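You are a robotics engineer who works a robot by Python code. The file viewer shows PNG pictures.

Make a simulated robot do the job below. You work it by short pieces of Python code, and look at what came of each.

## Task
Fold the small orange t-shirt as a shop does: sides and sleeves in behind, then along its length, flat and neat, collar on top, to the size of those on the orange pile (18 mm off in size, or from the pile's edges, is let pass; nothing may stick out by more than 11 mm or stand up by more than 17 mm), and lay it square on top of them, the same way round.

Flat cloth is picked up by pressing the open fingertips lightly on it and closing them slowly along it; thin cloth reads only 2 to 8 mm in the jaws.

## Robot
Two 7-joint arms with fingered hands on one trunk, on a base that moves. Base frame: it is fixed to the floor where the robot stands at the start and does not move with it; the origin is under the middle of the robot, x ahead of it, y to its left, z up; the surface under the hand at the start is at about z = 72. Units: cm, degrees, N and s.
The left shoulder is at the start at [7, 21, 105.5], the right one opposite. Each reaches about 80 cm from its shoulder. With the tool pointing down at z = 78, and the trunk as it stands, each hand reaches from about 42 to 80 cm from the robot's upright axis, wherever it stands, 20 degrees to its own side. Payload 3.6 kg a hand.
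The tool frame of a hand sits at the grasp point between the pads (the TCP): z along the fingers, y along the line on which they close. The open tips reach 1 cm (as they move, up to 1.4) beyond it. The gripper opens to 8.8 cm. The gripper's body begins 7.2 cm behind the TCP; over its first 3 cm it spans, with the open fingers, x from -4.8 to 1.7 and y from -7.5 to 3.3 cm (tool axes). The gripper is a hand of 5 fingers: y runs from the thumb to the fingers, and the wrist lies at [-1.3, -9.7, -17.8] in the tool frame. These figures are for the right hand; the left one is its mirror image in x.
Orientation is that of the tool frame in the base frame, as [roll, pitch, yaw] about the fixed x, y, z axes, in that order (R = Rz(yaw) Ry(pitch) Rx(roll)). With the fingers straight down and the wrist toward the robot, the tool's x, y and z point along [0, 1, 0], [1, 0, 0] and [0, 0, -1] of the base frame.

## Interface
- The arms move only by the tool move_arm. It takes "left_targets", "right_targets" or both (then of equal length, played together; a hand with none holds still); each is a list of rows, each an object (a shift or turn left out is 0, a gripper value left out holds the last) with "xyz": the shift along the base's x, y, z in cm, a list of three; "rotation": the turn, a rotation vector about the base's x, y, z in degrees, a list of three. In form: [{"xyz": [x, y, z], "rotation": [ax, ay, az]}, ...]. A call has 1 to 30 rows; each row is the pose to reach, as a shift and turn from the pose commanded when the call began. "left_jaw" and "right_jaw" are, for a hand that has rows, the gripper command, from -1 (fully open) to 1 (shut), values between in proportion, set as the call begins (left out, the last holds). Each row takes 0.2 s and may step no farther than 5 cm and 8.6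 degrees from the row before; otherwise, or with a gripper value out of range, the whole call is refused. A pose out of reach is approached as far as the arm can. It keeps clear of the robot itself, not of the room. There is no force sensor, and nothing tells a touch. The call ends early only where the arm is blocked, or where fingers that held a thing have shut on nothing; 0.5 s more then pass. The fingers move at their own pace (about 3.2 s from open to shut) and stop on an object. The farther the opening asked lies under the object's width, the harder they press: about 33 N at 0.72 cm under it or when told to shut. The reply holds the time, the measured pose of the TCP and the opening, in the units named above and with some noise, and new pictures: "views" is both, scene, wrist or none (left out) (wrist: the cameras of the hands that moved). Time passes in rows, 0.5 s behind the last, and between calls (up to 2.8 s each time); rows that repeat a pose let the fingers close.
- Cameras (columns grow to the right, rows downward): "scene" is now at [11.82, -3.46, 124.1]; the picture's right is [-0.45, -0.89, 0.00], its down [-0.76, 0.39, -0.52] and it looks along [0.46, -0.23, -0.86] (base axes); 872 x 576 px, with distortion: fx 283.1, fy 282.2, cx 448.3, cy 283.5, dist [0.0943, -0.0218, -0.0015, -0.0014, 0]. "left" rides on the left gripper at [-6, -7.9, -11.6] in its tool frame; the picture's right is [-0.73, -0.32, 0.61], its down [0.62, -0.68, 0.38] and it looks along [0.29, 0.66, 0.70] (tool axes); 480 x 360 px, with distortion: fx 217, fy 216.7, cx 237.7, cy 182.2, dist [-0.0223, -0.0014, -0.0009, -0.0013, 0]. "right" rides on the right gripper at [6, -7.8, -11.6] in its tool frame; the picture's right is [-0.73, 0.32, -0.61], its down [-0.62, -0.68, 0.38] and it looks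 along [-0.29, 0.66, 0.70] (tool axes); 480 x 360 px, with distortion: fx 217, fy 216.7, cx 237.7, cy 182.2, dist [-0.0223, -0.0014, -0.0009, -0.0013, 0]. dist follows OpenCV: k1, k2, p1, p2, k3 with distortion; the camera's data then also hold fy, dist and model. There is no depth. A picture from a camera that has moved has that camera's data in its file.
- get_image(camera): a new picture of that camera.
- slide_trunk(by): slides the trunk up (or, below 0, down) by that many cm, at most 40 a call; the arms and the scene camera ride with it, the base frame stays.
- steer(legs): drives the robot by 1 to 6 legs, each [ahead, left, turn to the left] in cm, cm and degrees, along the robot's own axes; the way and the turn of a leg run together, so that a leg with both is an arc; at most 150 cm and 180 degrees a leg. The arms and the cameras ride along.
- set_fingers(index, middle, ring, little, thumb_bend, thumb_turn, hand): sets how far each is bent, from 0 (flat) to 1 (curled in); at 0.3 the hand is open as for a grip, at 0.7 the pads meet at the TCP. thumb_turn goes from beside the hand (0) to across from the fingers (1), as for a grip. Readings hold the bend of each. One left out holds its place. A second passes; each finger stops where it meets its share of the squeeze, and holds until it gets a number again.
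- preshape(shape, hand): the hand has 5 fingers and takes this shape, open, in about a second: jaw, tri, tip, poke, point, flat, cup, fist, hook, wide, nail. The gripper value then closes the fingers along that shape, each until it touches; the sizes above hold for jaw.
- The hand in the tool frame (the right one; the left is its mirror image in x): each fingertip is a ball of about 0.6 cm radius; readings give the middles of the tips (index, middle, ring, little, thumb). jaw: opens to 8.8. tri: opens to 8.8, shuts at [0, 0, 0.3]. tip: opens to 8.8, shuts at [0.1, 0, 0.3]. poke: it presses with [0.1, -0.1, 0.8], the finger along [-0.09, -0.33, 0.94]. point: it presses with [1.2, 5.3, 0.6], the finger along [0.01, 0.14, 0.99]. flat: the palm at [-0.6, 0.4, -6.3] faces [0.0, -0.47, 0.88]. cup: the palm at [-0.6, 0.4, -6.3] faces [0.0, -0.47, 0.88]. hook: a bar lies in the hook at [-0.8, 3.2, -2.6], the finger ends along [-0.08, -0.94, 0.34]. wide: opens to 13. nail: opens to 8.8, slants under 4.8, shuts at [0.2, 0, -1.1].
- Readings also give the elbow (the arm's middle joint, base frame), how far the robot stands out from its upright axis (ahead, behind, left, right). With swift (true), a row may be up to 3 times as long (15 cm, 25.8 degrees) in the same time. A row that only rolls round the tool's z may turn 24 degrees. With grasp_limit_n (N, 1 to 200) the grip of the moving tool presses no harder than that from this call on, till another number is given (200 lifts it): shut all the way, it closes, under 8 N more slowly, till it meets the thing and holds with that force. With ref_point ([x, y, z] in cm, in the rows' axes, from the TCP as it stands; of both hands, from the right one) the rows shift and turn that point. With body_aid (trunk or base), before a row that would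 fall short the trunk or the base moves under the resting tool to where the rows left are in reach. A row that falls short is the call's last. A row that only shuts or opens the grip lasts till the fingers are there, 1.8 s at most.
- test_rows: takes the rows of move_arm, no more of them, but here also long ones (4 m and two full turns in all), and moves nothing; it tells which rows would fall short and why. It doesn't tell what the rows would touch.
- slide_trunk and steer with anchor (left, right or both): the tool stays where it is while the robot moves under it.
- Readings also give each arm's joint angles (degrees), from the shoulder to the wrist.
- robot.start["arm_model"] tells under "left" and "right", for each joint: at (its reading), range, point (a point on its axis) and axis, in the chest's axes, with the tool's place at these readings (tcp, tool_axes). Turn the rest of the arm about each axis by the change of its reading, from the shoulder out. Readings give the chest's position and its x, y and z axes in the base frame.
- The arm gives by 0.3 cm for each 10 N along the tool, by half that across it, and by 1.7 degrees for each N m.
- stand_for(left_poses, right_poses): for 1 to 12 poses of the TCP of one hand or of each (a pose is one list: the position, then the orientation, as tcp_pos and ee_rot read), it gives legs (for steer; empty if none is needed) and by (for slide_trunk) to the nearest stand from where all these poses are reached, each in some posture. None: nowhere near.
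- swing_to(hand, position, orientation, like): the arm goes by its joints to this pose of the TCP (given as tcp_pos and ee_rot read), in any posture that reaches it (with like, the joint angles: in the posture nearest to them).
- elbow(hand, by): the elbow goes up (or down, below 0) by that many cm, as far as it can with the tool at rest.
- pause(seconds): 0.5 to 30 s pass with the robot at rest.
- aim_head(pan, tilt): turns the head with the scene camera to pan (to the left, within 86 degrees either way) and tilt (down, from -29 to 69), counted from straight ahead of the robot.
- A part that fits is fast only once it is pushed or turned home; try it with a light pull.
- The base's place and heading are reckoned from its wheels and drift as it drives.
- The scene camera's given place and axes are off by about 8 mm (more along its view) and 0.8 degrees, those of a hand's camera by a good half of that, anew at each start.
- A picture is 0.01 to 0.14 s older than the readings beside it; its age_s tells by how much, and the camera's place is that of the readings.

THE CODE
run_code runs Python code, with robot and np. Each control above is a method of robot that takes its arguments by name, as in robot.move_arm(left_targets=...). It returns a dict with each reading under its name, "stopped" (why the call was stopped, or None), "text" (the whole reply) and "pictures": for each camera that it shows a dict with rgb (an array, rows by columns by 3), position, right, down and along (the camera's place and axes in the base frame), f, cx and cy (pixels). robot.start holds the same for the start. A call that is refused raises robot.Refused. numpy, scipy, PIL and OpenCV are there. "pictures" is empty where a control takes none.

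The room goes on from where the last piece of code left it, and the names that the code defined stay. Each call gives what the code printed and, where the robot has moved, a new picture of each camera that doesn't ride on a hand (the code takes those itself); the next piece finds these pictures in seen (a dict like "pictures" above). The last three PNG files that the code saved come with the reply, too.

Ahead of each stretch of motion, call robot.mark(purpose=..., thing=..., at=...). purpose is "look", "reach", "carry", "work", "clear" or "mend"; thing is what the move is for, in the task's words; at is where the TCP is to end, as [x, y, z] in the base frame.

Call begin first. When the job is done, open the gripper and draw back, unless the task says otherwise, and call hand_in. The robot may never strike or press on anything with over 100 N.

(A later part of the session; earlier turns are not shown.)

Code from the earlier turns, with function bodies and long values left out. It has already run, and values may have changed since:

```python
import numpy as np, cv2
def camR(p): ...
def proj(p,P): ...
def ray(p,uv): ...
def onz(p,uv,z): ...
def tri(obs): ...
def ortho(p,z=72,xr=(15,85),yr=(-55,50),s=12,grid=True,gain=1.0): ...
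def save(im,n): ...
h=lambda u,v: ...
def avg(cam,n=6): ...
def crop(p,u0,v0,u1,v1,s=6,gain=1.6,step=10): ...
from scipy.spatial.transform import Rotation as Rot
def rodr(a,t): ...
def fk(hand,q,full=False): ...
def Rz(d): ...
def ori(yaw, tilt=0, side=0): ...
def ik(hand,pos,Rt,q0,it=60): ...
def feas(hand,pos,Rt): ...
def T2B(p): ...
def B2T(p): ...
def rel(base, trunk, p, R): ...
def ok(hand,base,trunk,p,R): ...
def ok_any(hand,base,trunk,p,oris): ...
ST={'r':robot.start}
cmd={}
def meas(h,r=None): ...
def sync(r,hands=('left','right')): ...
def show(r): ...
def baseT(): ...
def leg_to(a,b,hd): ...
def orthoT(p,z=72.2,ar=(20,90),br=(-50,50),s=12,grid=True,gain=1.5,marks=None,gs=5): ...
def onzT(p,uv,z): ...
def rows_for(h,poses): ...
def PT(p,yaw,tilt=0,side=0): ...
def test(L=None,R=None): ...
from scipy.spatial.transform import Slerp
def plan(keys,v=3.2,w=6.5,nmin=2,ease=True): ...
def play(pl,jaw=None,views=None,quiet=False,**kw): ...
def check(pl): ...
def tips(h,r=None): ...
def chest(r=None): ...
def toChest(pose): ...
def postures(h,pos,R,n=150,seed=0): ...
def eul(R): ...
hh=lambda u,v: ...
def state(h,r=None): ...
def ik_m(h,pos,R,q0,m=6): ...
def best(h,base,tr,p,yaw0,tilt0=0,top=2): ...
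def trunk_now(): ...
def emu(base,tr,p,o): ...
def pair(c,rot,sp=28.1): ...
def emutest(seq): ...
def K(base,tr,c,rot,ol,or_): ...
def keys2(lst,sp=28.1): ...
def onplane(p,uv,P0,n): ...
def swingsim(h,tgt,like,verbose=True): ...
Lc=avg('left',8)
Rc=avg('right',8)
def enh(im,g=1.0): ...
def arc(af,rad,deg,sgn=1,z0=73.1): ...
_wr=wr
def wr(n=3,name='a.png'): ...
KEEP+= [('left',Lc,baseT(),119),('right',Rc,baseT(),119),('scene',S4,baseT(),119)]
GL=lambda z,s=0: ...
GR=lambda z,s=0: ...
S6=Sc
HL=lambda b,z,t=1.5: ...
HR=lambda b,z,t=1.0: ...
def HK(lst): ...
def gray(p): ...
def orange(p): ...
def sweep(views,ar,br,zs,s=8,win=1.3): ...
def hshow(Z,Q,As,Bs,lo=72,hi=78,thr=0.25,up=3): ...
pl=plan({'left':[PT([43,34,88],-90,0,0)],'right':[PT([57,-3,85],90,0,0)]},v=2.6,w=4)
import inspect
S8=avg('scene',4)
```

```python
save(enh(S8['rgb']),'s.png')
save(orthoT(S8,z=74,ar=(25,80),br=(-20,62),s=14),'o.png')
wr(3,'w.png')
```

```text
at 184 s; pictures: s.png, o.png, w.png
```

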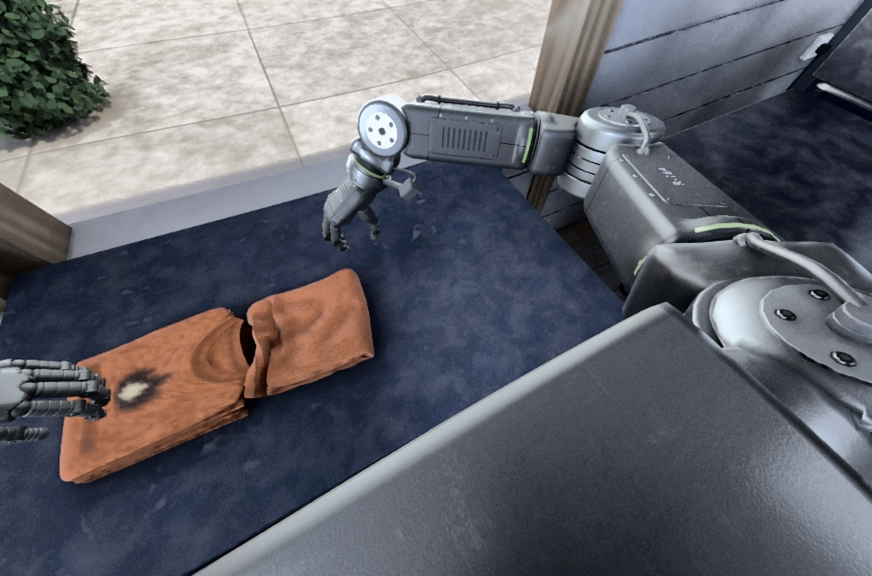

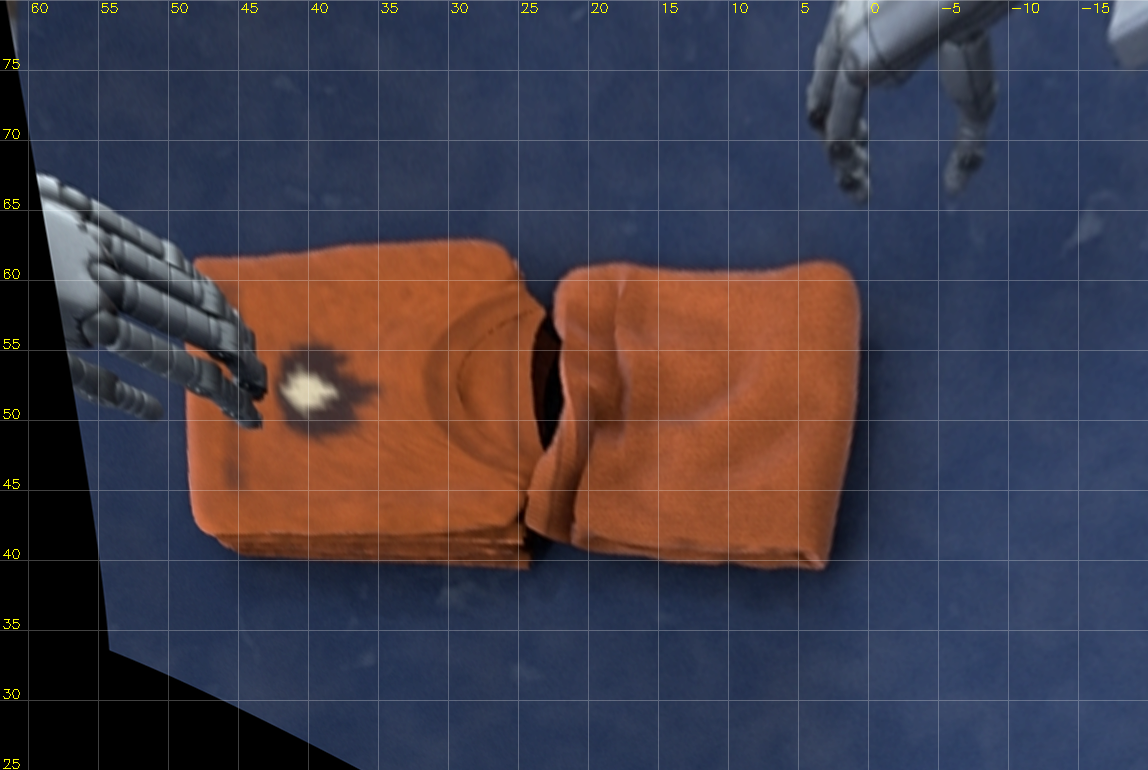

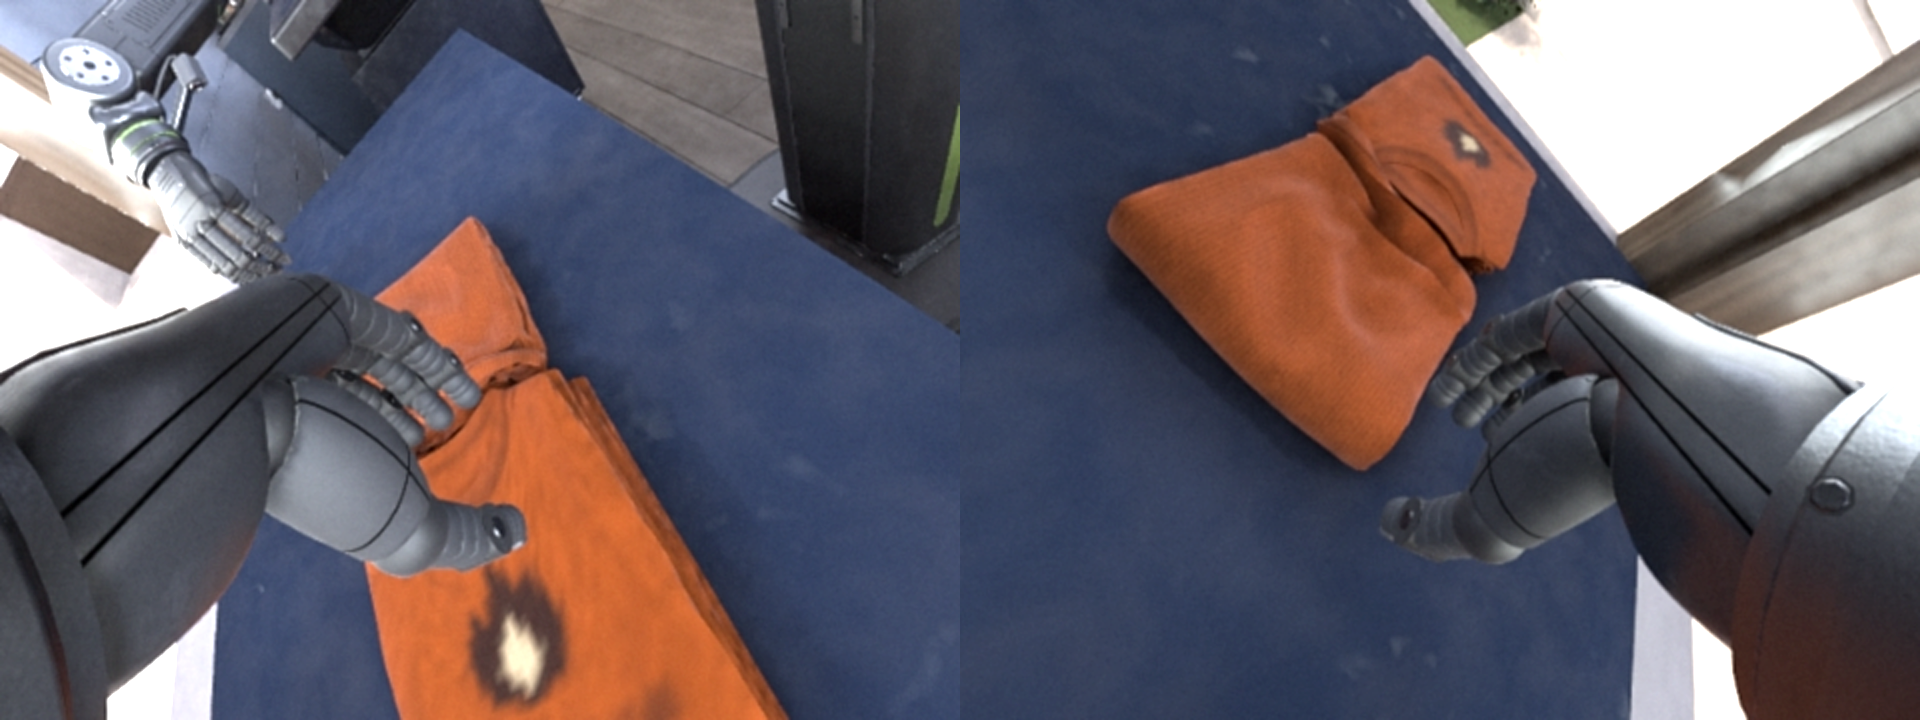

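```python
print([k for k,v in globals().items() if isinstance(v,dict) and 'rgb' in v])
print([(i,k[0],np.round(k[2],1).tolist(),round(k[3],1)) for i,k in enumerate(KEEP)])
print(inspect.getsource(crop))
save(crop(Lc,190,100,320,240,s=8,gain=1.2),'a.png')
save(crop(Rc,60,20,300,245,s=5,gain=1.3),'b.png')
save(crop(S8,200,255,390,425,s=6,gain=1.6),'c.png')
```

```text
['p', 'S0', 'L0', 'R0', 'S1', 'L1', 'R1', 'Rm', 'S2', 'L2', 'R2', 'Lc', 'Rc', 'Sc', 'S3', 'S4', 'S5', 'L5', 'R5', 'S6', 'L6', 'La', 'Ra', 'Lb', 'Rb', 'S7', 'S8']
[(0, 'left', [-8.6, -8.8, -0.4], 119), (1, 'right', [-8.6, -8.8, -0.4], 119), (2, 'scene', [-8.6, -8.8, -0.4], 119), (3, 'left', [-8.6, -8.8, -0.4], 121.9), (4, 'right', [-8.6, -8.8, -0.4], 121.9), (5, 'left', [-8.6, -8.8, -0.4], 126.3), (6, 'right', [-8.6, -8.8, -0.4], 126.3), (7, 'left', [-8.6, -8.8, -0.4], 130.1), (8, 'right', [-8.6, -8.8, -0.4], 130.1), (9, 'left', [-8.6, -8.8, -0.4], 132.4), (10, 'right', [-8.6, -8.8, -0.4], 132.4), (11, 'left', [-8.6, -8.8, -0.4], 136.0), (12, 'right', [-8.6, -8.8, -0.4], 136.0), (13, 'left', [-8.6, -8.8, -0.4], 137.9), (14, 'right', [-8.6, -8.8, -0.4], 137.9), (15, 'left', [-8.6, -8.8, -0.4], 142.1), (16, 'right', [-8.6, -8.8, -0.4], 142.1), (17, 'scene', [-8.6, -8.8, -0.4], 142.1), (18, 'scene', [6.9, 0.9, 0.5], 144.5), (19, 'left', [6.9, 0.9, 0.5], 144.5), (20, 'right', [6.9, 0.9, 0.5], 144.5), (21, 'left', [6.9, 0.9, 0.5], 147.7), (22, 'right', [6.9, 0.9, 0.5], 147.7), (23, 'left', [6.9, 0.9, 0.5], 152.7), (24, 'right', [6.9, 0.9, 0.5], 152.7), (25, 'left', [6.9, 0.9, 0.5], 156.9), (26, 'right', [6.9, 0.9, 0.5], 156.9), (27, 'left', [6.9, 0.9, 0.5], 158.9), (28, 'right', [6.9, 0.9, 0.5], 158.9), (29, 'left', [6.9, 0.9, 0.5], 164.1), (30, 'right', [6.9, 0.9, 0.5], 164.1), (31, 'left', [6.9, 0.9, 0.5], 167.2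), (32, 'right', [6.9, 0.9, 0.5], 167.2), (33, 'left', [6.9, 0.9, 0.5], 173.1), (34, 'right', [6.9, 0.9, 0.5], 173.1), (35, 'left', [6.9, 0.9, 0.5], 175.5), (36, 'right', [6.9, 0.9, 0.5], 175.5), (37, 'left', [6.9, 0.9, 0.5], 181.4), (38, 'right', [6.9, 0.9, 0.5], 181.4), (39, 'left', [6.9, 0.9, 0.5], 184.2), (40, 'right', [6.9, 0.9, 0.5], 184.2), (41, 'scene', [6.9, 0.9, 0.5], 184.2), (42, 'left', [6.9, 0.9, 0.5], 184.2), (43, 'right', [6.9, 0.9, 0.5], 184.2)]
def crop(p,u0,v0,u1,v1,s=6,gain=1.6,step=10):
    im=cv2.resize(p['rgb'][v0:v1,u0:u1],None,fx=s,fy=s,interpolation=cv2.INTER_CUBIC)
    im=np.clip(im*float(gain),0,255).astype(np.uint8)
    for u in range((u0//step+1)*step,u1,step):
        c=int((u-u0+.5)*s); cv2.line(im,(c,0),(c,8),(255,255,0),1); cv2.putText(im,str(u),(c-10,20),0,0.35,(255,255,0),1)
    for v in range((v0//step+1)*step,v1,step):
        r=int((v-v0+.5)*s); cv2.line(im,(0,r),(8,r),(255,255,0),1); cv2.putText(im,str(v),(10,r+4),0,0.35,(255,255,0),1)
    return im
at 184 s; pictures: a.png, b.png, c.png
```

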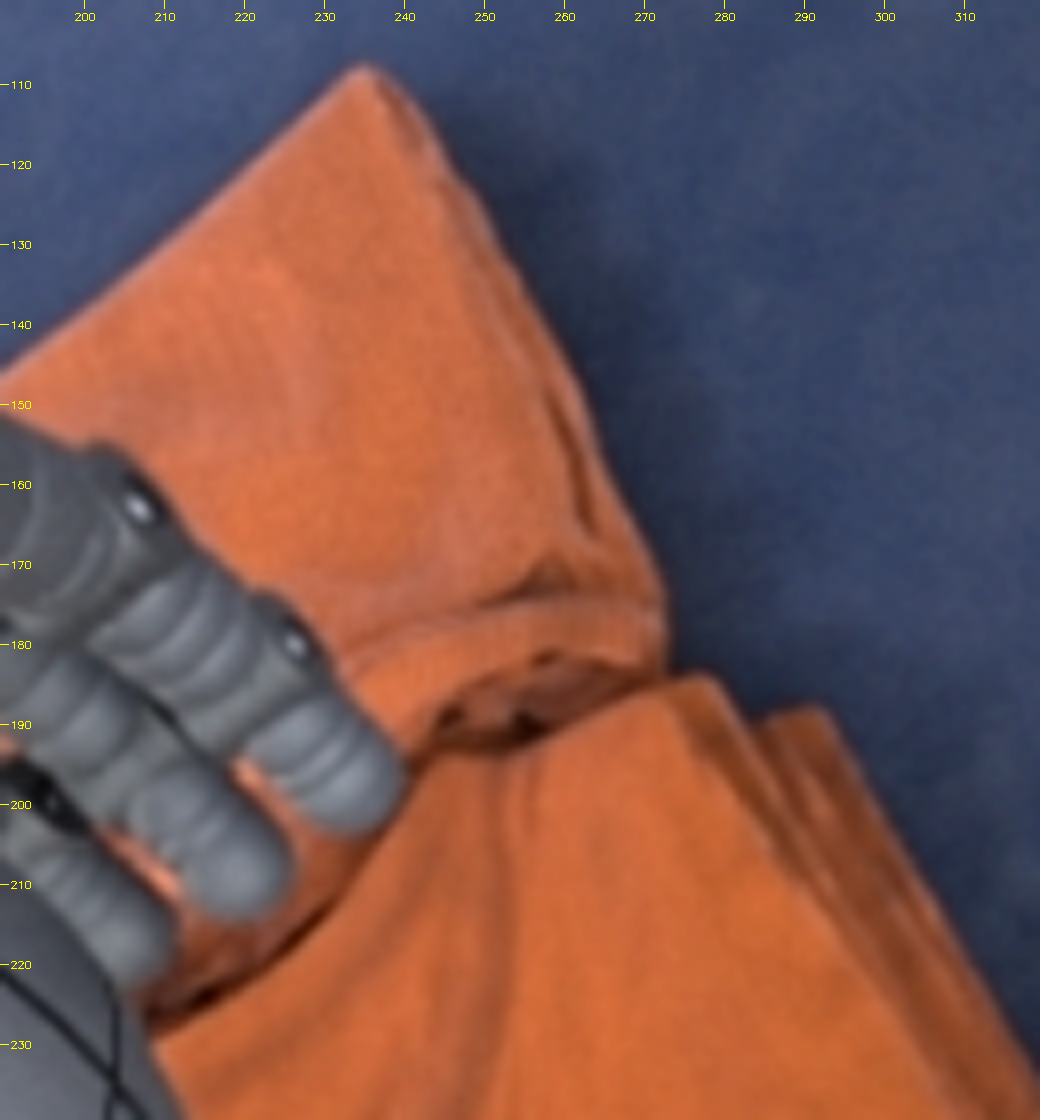

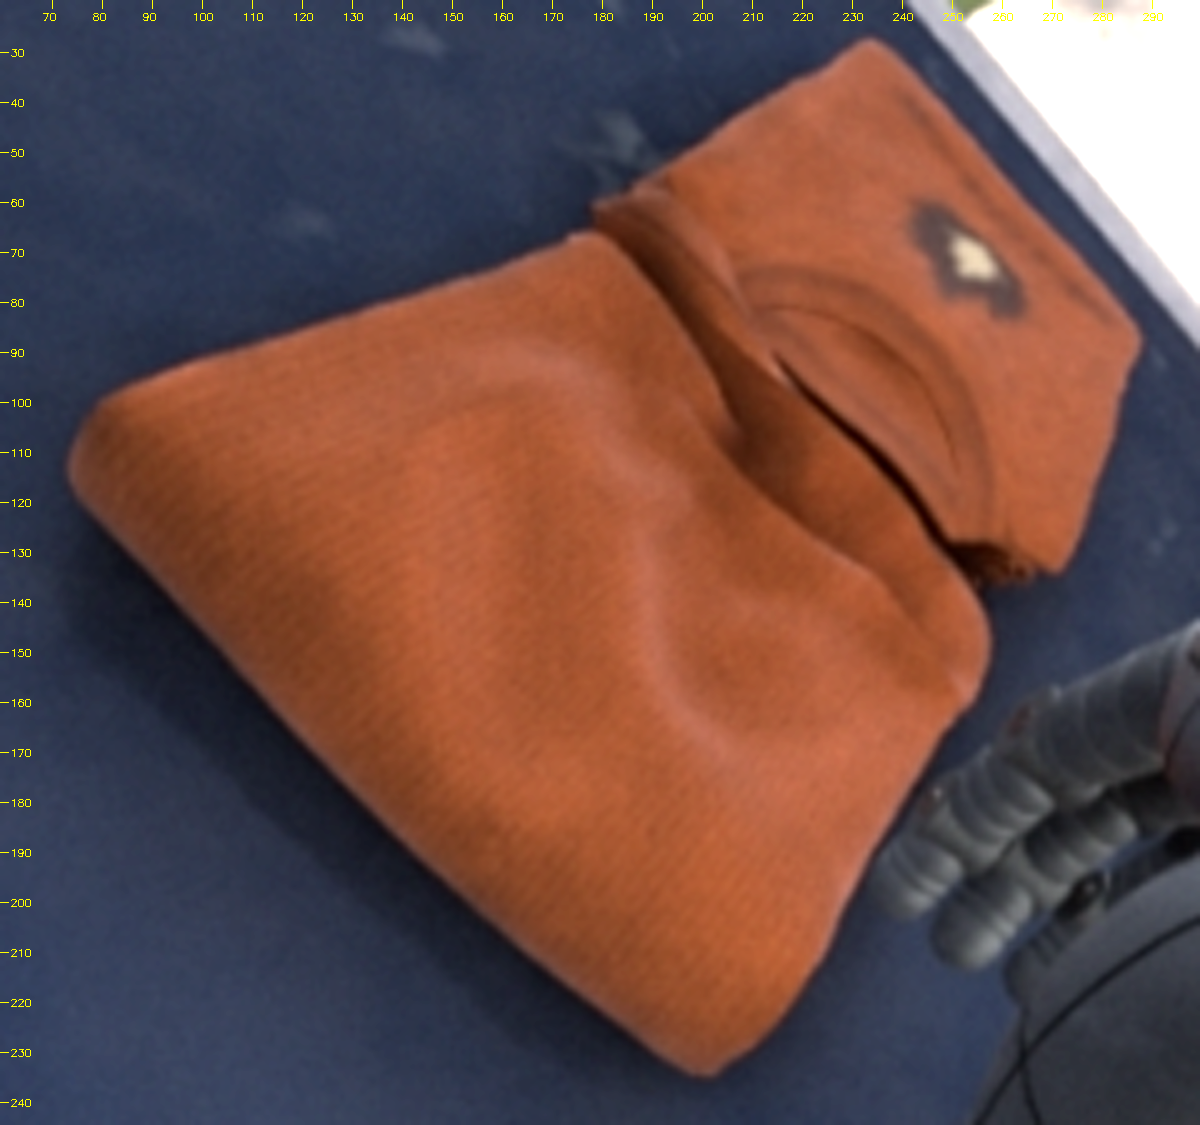

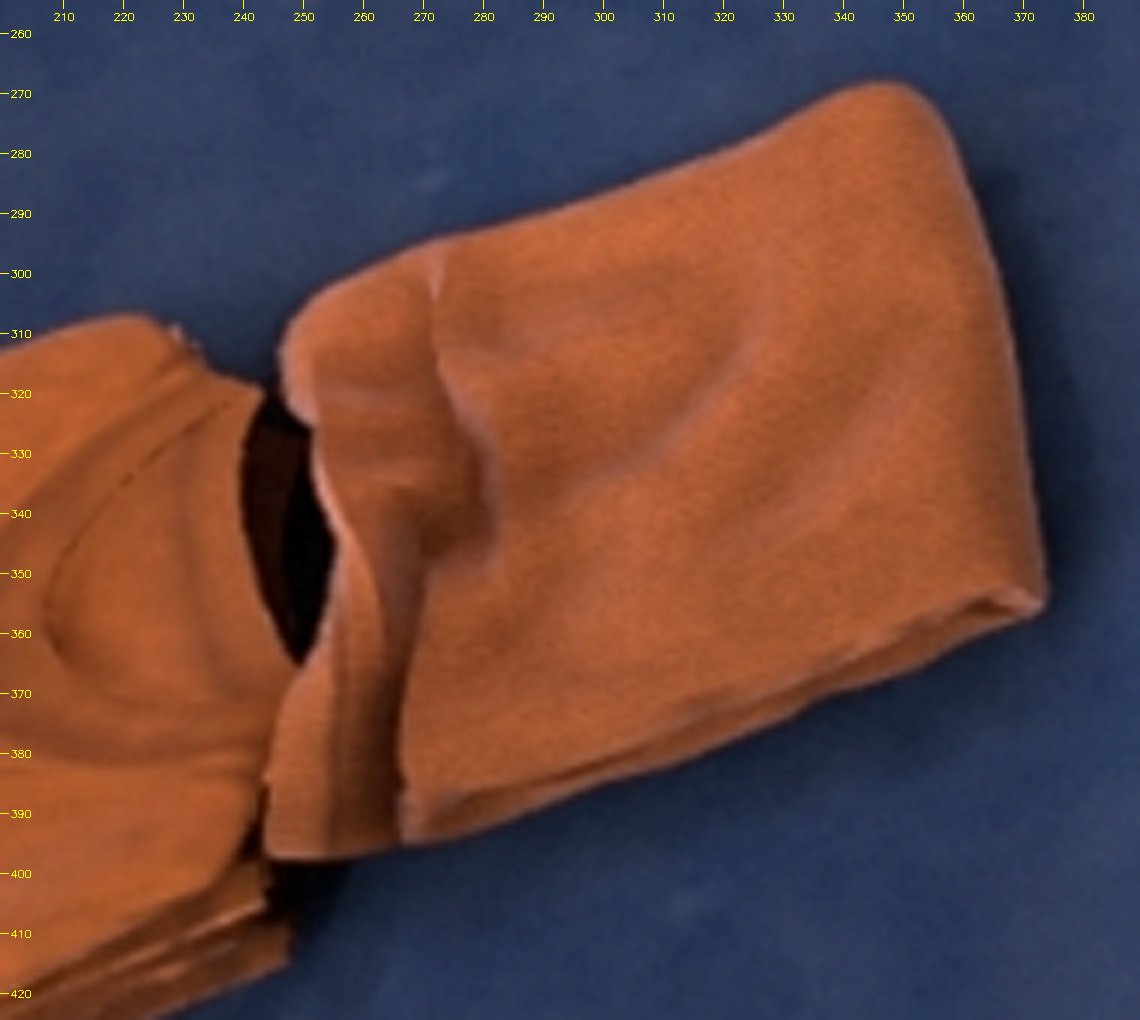

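```python
A=orthoT(S6,z=74,ar=(35,68),br=(-15,32),s=20,gain=1.8)
B=orthoT(S8,z=74,ar=(35,68),br=(-15,32),s=20,gain=1.8)
save(np.vstack([A,B]),'a.png')
ims=[]
for i in [29,30,31,32,33,34,35,36]:
    im=enh(KEEP[i][1]['rgb']).copy(); cv2.putText(im,'%d %s %.1f'%(i,KEEP[i][0],KEEP[i][3]),(5,15),0,0.5,(255,255,0),1); ims.append(im)
save(np.vstack([np.hstack(ims[:4]),np.hstack(ims[4:])]),'b.png')
```

```text
at 184 s; pictures: a.png, b.png
```

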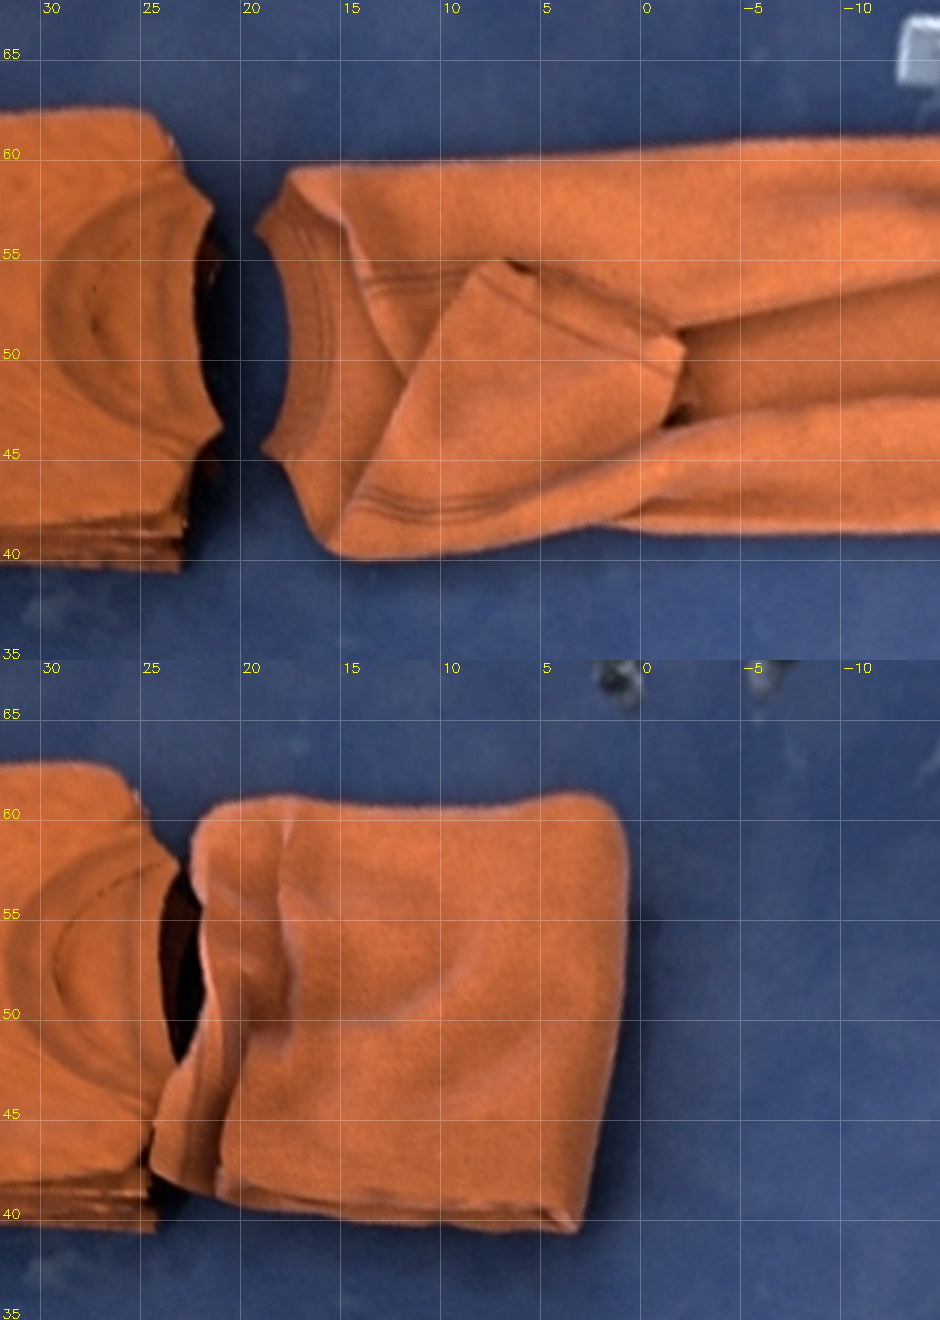

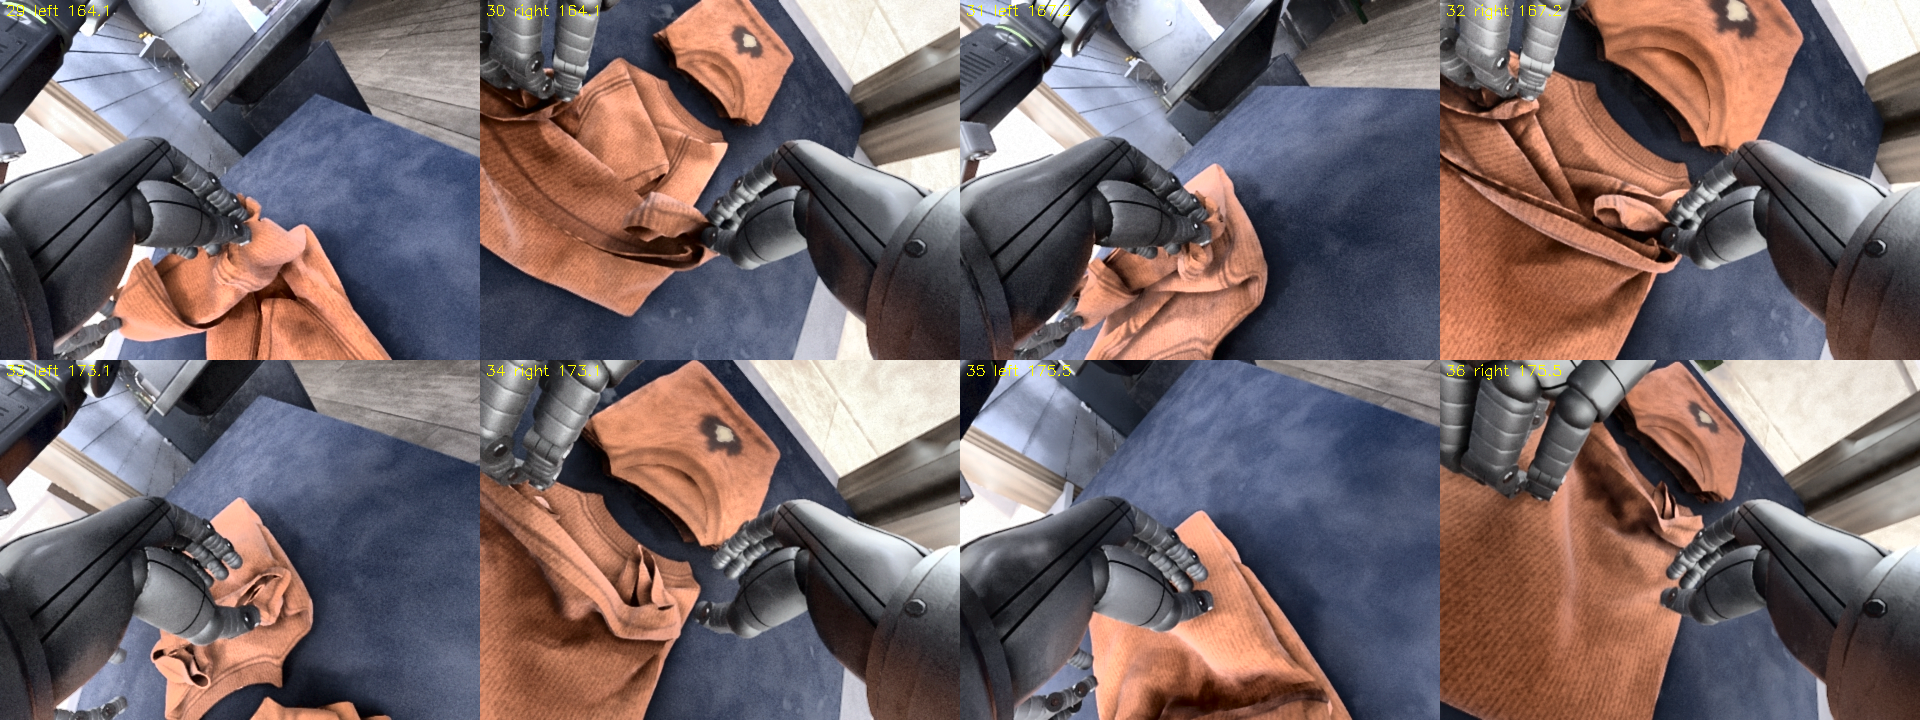

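```python
def seq1(tr0,tr1,b1,a1=6.9):
    B0=(6.94,0.92,0.5); B1=(a1,b1,0.5); s=[]
    def add(B,tr,b,z,t): s.append((B,tr,[44.0,b,z],(-90,t,0),[58.3,b,z],(90,-t if t<0 else -0.7*t,0)))
    add(B0,3,10,84,-5); add(B0,tr0,3,73.5,-10); add(B0,tr0,3,73.5,-24); add(B0,tr0,-8,77,-24); add(B0,tr1,-8,90,-10); add(B0,tr1,-6,103,0)
    add(B1,tr1,19,104,0); add(B1,tr1,30,97,15); add(B1,tr1,42,85,30); add(B1,tr1,48,77.5,40); add(B1,tr1,53,85,30)
    return s
for tr0,tr1,b1 in [(3,3,34),(3,12,34),(10,10,34),(15,15,34),(10,10,30),(10,10,38)]:
    print('---',tr0,tr1,b1)
    try: emutest(seq1(tr0,tr1,b1))
    except Exception as e: print('ref',e)
```

```text
--- 3 3 34
['every row is in reach']
--- 3 12 34
['right hand would fall short: row 10, 11 (row 10: joint 2 at its end (1 is at the shoulder); short by 0.9 cm and 1.0 degrees; the last pose is in reach with the trunk moved by -5.0 cm; with body_aid the robot looks for a place from which the rows are in reach)']
--- 10 10 34
['right hand would fall short: row 11 (row 11: joint 2 at its end (1 is at the shoulder); short by 1.2 cm and 1.0 degrees; the last pose is in reach with the trunk moved by -5.0 cm; with body_aid the robot looks for a place from which the rows are in reach)']
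--- 15 15 34
['right hand would fall short: row 10, 11 (row 10: joint 2 at its end (1 is at the shoulder); short by 2.1 cm and 2.0 degrees; the last pose is in reach with the trunk moved by -10.0 cm; with body_aid the robot looks for a place from which the rows are in reach)']
--- 10 10 30
['right hand would fall short: row 10, 11 (row 10: joint 2 at its end (1 is at the shoulder); short by 3.6 cm and 3.0 degrees; no clear posture reaches the last pose from here; it does with the base 10.0 cm ahead and 0.0 to the left; it does with the tool turned by [19.0, -22.0, 8.0] degrees about the base axes; with body_aid the robot looks for a place from which the rows are in reach)']
--- 10 10 38
['every row is in reach']
at 184 s; pictures: scene
```

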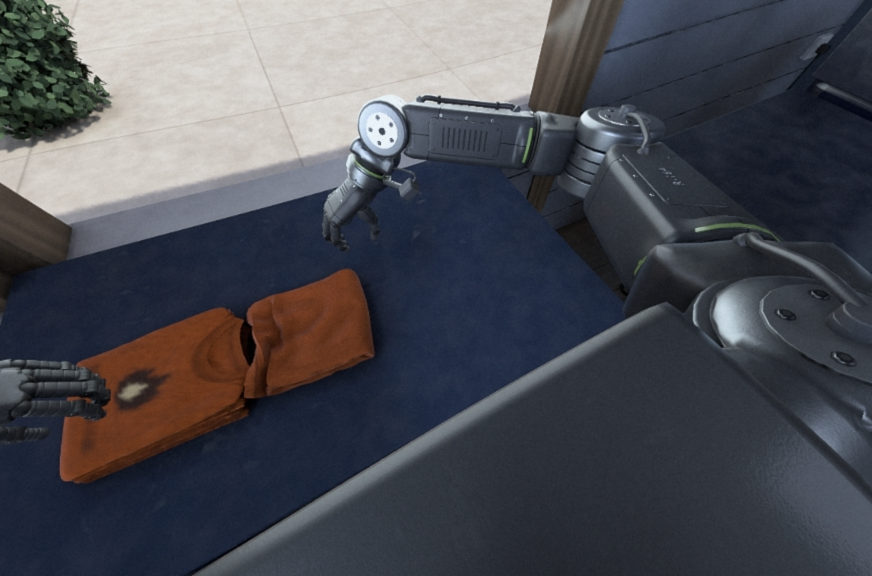

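```python
def seq2(tr0,tr1,b1,a1=6.9,b0=0.92):
    B0=(6.94,b0,0.5); B1=(a1,b1,0.5); s=[]
    def add(B,tr,b,z,t): s.append((B,tr,[58.3,b,z],(-90,t,0),[44.0,b,z],(90,-t if t<0 else -0.7*t,0)))
    add(B0,3,10,84,-5); add(B0,tr0,3,73.5,-10); add(B0,tr0,3,73.5,-24); add(B0,tr0,-8,77,-24); add(B0,tr1,-8,90,-10); add(B0,tr1,-6,103,0)
    add(B1,tr1,19,104,0); add(B1,tr1,30,97,15); add(B1,tr1,42,85,30); add(B1,tr1,48,77.5,40); add(B1,tr1,53,85,30)
    return s
def jpath(seq,n=6):
    out={}
    for h,ip in [('left',2),('right',4)]:
        q=np.array(ST['r'][h+'_joint angles']); prev=toChest(cmd[h]); print(h)
        for s in seq:
            P,R=rel(s[0],s[1],s[ip],ori(*s[ip+1]))
            for u in np.linspace(0,1,n+1)[1:]:
                Ru=Slerp([0,1],Rot.from_matrix([prev[1],R]))(u).as_matrix()
                q,e=ik(h,prev[0]+(P-prev[0])*u,Ru,q)
            prev=(P,R); el=fk(h,q,True)[2][3]
            print('  ',s[ip],s[ip+1][1],q.round(0),round(e,2),'elbow',(el+[s[0][0],s[0][1],105.45+s[1]]).round(0))
jpath(seq1(3,3,34)); 
print('====='); jpath(seq2(3,3,24))
```

```text
left
   [44.0, 10, 84] -5 [ 61.  51. -69. 126.  85. -69. -21.] 0.0 elbow [33. 44. 99.]
   [44.0, 3, 73.5] -10 [ 55.  34. -80. 114.  66. -66. -15.] 0.0 elbow [36. 37. 93.]
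   [44.0, 3, 73.5] -24 [ 61.  26. -85. 110.  64. -78.  -8.] 0.01 elbow [39. 33. 95.]
   [44.0, -8, 77] -24 [ 69.   6. -89.  97.  70. -78.  -0.] 0.0 elbow [43. 22. 98.]
   [44.0, -8, 90] -10 [ 76.  13. -75. 109.  80. -78.   2.] 0.0 elbow [ 44.  26. 102.]
   [44.0, -6, 103] 0 [ 87.  19. -63. 111.  96. -78.   2.] 0.0 elbow [ 44.  30. 108.]
   [44.0, 19, 104] 0 [ 91.   5. -67.  99.  92. -76.   4.] 0.03 elbow [ 44.  55. 110.]
   [44.0, 30, 97] 15 [ 70.  34. -61. 123.  91. -62.  -7.] 0.0 elbow [ 39.  70. 100.]
   [44.0, 42, 85] 30 [ 35.  59. -51. 121. 116. -46. -60.] 0.01 elbow [25. 80. 95.]
   [44.0, 48, 77.5] 40 [ 17.  59. -42. 104. 137. -55. -95.] 0.0 elbow [21. 80. 92.]
   [44.0, 53, 85] 30 [ 24.  73. -39. 114. 136. -57. -82.] 0.04 elbow [ 20.  84. 100.]
right
   [58.3, 10, 84] 5 [ 74.  16. -80.  79.  96. -56. -35.] 0.0 elbow [ 43. -26. 101.]
   [58.3, 3, 73.5] 10 [ 59.  25. -77.  76. 101. -50. -56.] 0.0 elbow [ 39. -30.  94.]
   [58.3, 3, 73.5] 24 [ 51.  26. -68.  73. 114. -49. -73.] 0.04 elbow [ 37. -31.  91.]
   [58.3, -8, 77] 24 [ 50.  41. -62.  80. 121. -58. -78.] 0.04 elbow [ 34. -38.  94.]
   [58.3, -8, 90] 10 [ 71.  44. -67.  92. 111. -67. -50.] 0.0 elbow [ 37. -39. 102.]
   [58.3, -6, 103] -0.0 [ 95.  36. -76.  87. 116. -78. -37.] 0.01 elbow [ 40. -36. 112.]
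   [58.3, 19, 104] -0.0 [106.  47. -89.  86. 128. -78. -49.] 0.01 elbow [ 36.  -7. 115.]
   [58.3, 30, 97] -10.5 [104.  29. -97.  87. 117. -69. -36.] 0.0 elbow [ 41.   1. 115.]
   [58.3, 42, 85] -21.0 [  95.    3. -106.   68.  109.  -64.  -28.] 0.0 elbow [ 44.  14. 111.]
   [58.3, 48, 77.5] -28.0 [  85.  -18. -110.   39.  107.  -67.  -35.] 0.02 elbow [ 42.  25. 105.]
   [58.3, 53, 85] -21.0 [ 86. -20. -90.  38.  95. -73. -33.] 0.41 elbow [ 41.  26. 106.]
=====
left
   [58.3, 10, 84] -5 [ 68.  36. -68.  90.  93. -74. -43.] 0.01 elbow [39. 38. 99.]
   [58.3, 3, 73.5] -10 [ 62.  22. -77.  78.  82. -66. -41.] 0.0 elbow [40. 31. 95.]
   [58.3, 3, 73.5] -24 [ 67.  15. -83.  74.  76. -74. -34.] 0.03 elbow [42. 27. 97.]
   [58.3, -8, 77] -24 [ 72.  -4. -82.  57.  77. -76. -31.] 0.0 elbow [43. 17. 99.]
   [58.3, -8, 90] -10 [ 80.   6. -73.  72.  87. -78. -27.] 0.05 elbow [ 44.  22. 104.]
   [58.3, -6, 103] 0 [ 92.  12. -69.  75. 103. -78. -27.] 0.0 elbow [ 44.  26. 111.]
   [58.3, 19, 104] 0 [ 94.  15. -71.  76. 106. -78. -28.] 0.0 elbow [ 44.  51. 112.]
   [58.3, 30, 97] 15 [ 75.  38. -63.  91. 113. -69. -44.] 0.0 elbow [ 39.  62. 103.]
   [58.3, 42, 85] 30 [ 52.  50. -53.  79. 131. -71. -81.] 0.0 elbow [32. 67. 96.]
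   [58.3, 48, 77.5] 40 [  58.   49.  -80.   56.  161.  -78. -112.] 0.44 elbow [33. 67. 97.]
   [58.3, 53, 85] 30 [  78.   58.  -97.   64.  161.  -78. -104.] 0.17 elbow [ 32.  70. 104.]
right
   [44.0, 10, 84] 5 [ 72.  25. -86. 114.  75. -51.  -2.] 0.0 elbow [ 41. -31. 100.]
   [44.0, 3, 73.5] 10 [ 59.  39. -91. 112.  77. -36. -23.] 0.01 elbow [ 36. -37.  95.]
   [44.0, 3, 73.5] 24 [ 50.  43. -86. 109. 100. -26. -52.] 0.01 elbow [ 33. -39.  93.]
   [44.0, -8, 77] 24 [ 46.  62. -75. 115. 120. -37. -72.] 0.0 elbow [ 27. -46.  97.]
   [44.0, -8, 90] 10 [ 72.  62. -75. 128. 106. -52. -32.] 0.0 elbow [ 30. -46. 104.]
   [44.0, -6, 103] -0.0 [ 93.  50. -69. 122. 114. -73. -14.] 0.0 elbow [ 35. -42. 111.]
   [44.0, 19, 104] -0.0 [ 95.  46. -69. 121. 113. -73. -11.] 0.0 elbow [ 37. -17. 112.]
   [44.0, 30, 97] -10.5 [ 96.  22. -82. 112.  98. -71.   2.] 0.0 elbow [ 43.  -5. 112.]
   [44.0, 42, 85] -21.0 [ 89.  -7. -95.  85.  89. -69.   3.] 0.0 elbow [ 44.  10. 108.]
   [44.0, 48, 77.5] -28.0 [ 69. -20. -88.  65.  69. -78.  -4.] 1.72 elbow [40. 16. 99.]
   [44.0, 53, 85] -21.0 [ 72. -20. -79.  71.  68. -78.  -2.] 3.69 elbow [ 40.  16. 101.]
at 184 s; pictures: none, as the robot has not moved
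```

```python
robot.mark(purpose='reach',thing='folded edge of the small orange t-shirt',at=T2B([43.3,3.5,73.2]).round(1).tolist())
pl=plan({'left':[PT([43.2,16,84],-93,-3),PT([43.3,3.2,78.0],-97,-10)],'right':[PT([57.3,-1,82],87,5),PT([57.6,1.4,78.0],83,10)]},v=3.6)
if check(pl):
    r=play(pl,jaw=0.35)
    wr(4,'a.png'); S9=avg('scene',3)
    mk=[t[:2] for h in ['left','right'] for t in tips(h)[[0,1,2,4]]]
    print(tips('left'),tips('right'))
    save(np.hstack([orthoT(p,z=73.1,ar=(35,66),br=(-6,14),s=26,gain=1.4,marks=mk) for p in (Lc,Rc,S9)]),'b.png')
```

```text
12 rows: ['every row is in reach']
t 187.5 stopped None base [7.0, 0.15, -5.8] chest [7.34, 0.21, 108.45]
  left T [43.23  3.14 77.89] err [-0.08 -0.05 -0.11] rot [-169.9, 0.2, -13.2] open 2.82 q [61.4, 35.3, -80.3, 118.7, 74.3, -68.7, -18.0] elb [41.3, 33.29, 96.1]
  right T [57.56  1.34 77.96] err [-0.05 -0.05 -0.04] rot [170.0, -0.1, 166.6] open 2.83 q [63.0, 32.9, -78.2, 90.9, 94.2, -46.3, -37.8] elb [34.8, -38.1, 96.6]
[[42.52  1.36 77.14]
 [43.91  1.15 77.19]
 [45.31  0.92 77.54]
 [46.5   0.32 78.49]
 [43.5   5.21 77.97]] [[57.35  3.43 78.01]
 [58.72  3.24 78.  ]
 [60.13  3.14 78.19]
 [61.38  2.99 79.28]
 [57.26 -0.71 77.27]]
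at 188 s; pictures: scene, a.png, b.png
```

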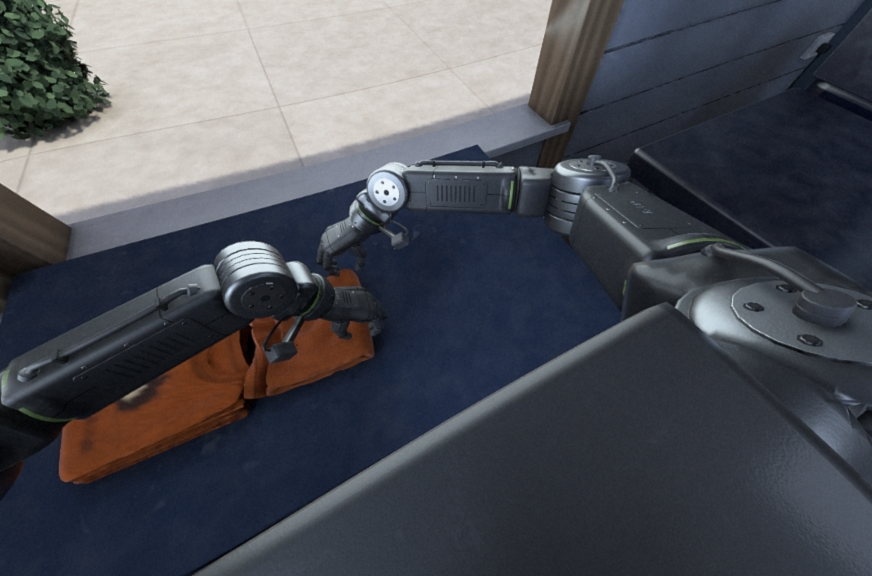

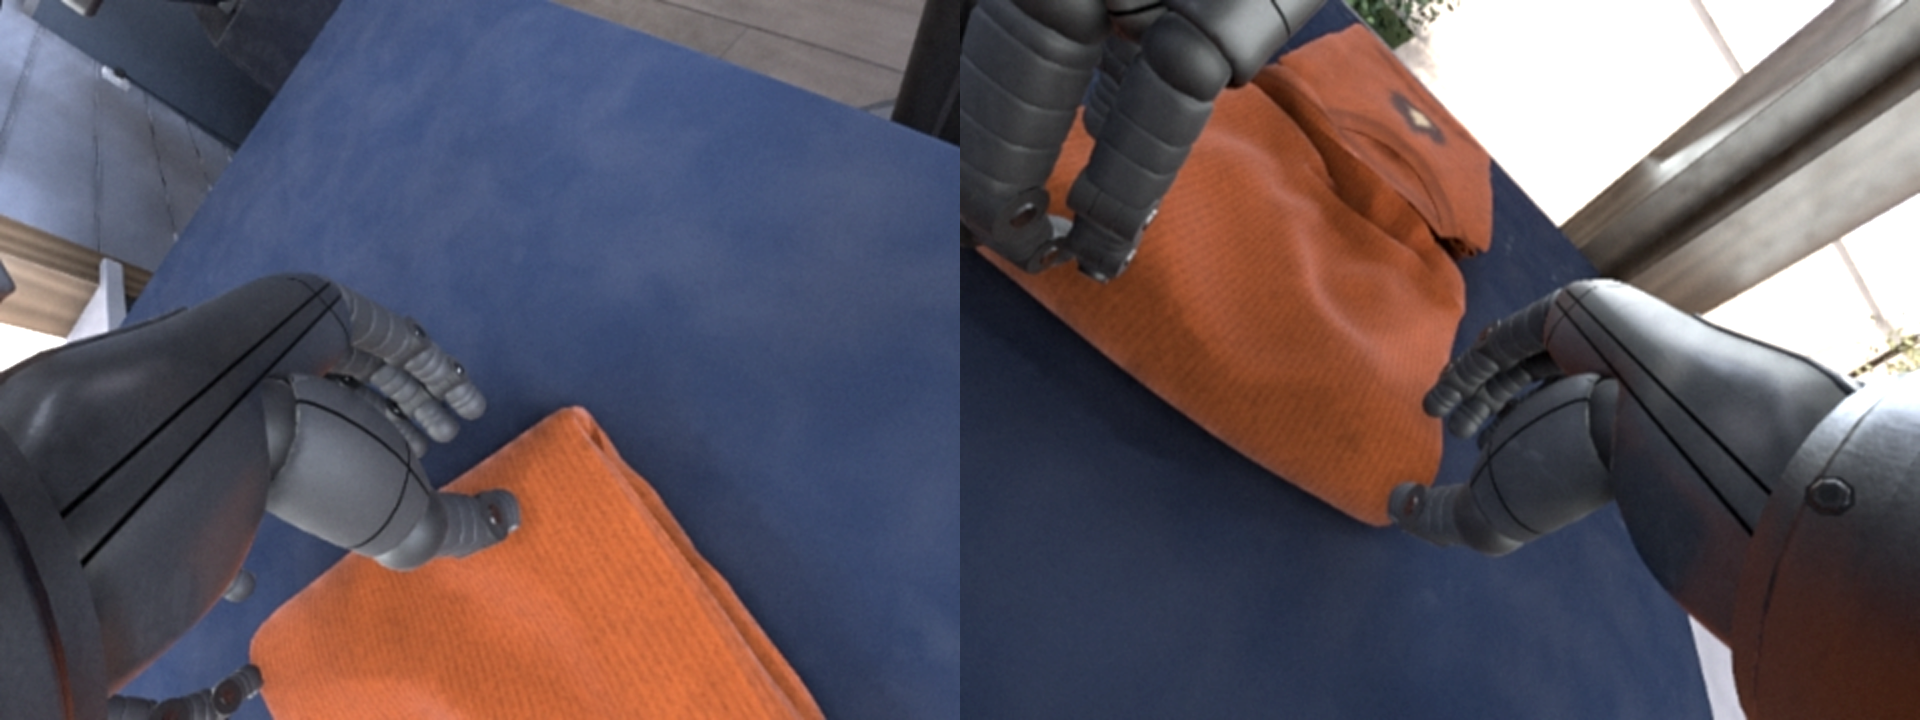

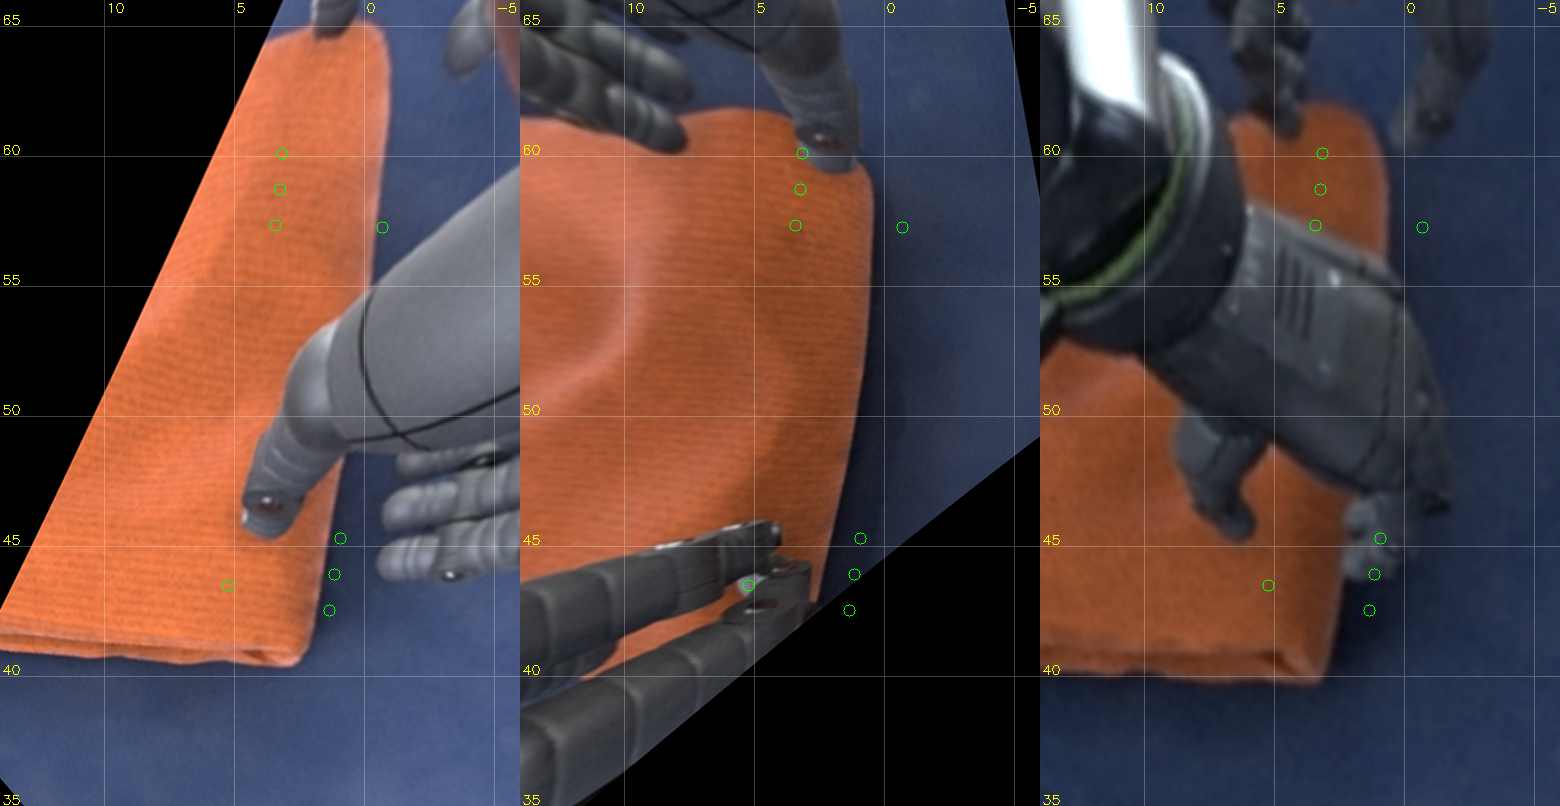

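```python
pl=plan({'left':[PT([43.3,2.95,75.5],-97,-10),PT([43.3,2.95,73.28],-97,-10)],'right':[PT([57.5,1.05,75.5],83,10),PT([57.5,1.05,73.25],83,10)]},v=1.2)
r=play(pl,jaw=0.47)
for h in ['left','right']: print(h,state(h)); print(tips(h))
wr(3,'a.png')
```

```text
t 189.2 stopped None base [7.0, 0.15, -5.8] chest [7.21, 0.2, 108.49]
  left T [43.21  2.9  73.47] err [-0.09 -0.04  0.19] rot [-169.8, 0.2, -13.1] open 2.22 q [57.1, 34.2, -83.0, 114.3, 69.8, -64.9, -20.9] elb [40.4, 32.8, 94.1]
  right T [57.42  0.96 73.42] err [-0.09 -0.08  0.17] rot [169.8, 0.0, 166.7] open 2.44 q [58.9, 31.7, -79.6, 86.1, 95.4, -42.8, -44.4] elb [34.19, -37.5, 94.7]
left dz 0.19 tipz [72.79 72.89 73.1  73.54] bend [0.59, 0.59, 0.59, 0.59, 0.6, 1.0] rot [-169.8, 0.2, -13.1]
[[42.55  1.26 72.79]
 [43.83  1.11 72.89]
 [45.23  0.82 73.1 ]
 [46.55  0.3  74.15]
 [43.46  4.77 73.54]]
right dz 0.17 tipz [73.5  73.41 73.74 72.96] bend [0.6, 0.6, 0.59, 0.59, 0.59, 1.0] rot [169.8, 0.0, 166.7]
[[57.18  2.84 73.5 ]
 [58.5   2.49 73.41]
 [59.87  2.52 73.74]
 [61.22  2.3  74.78]
 [57.19 -0.8  72.96]]
at 189 s; pictures: scene, a.png
```

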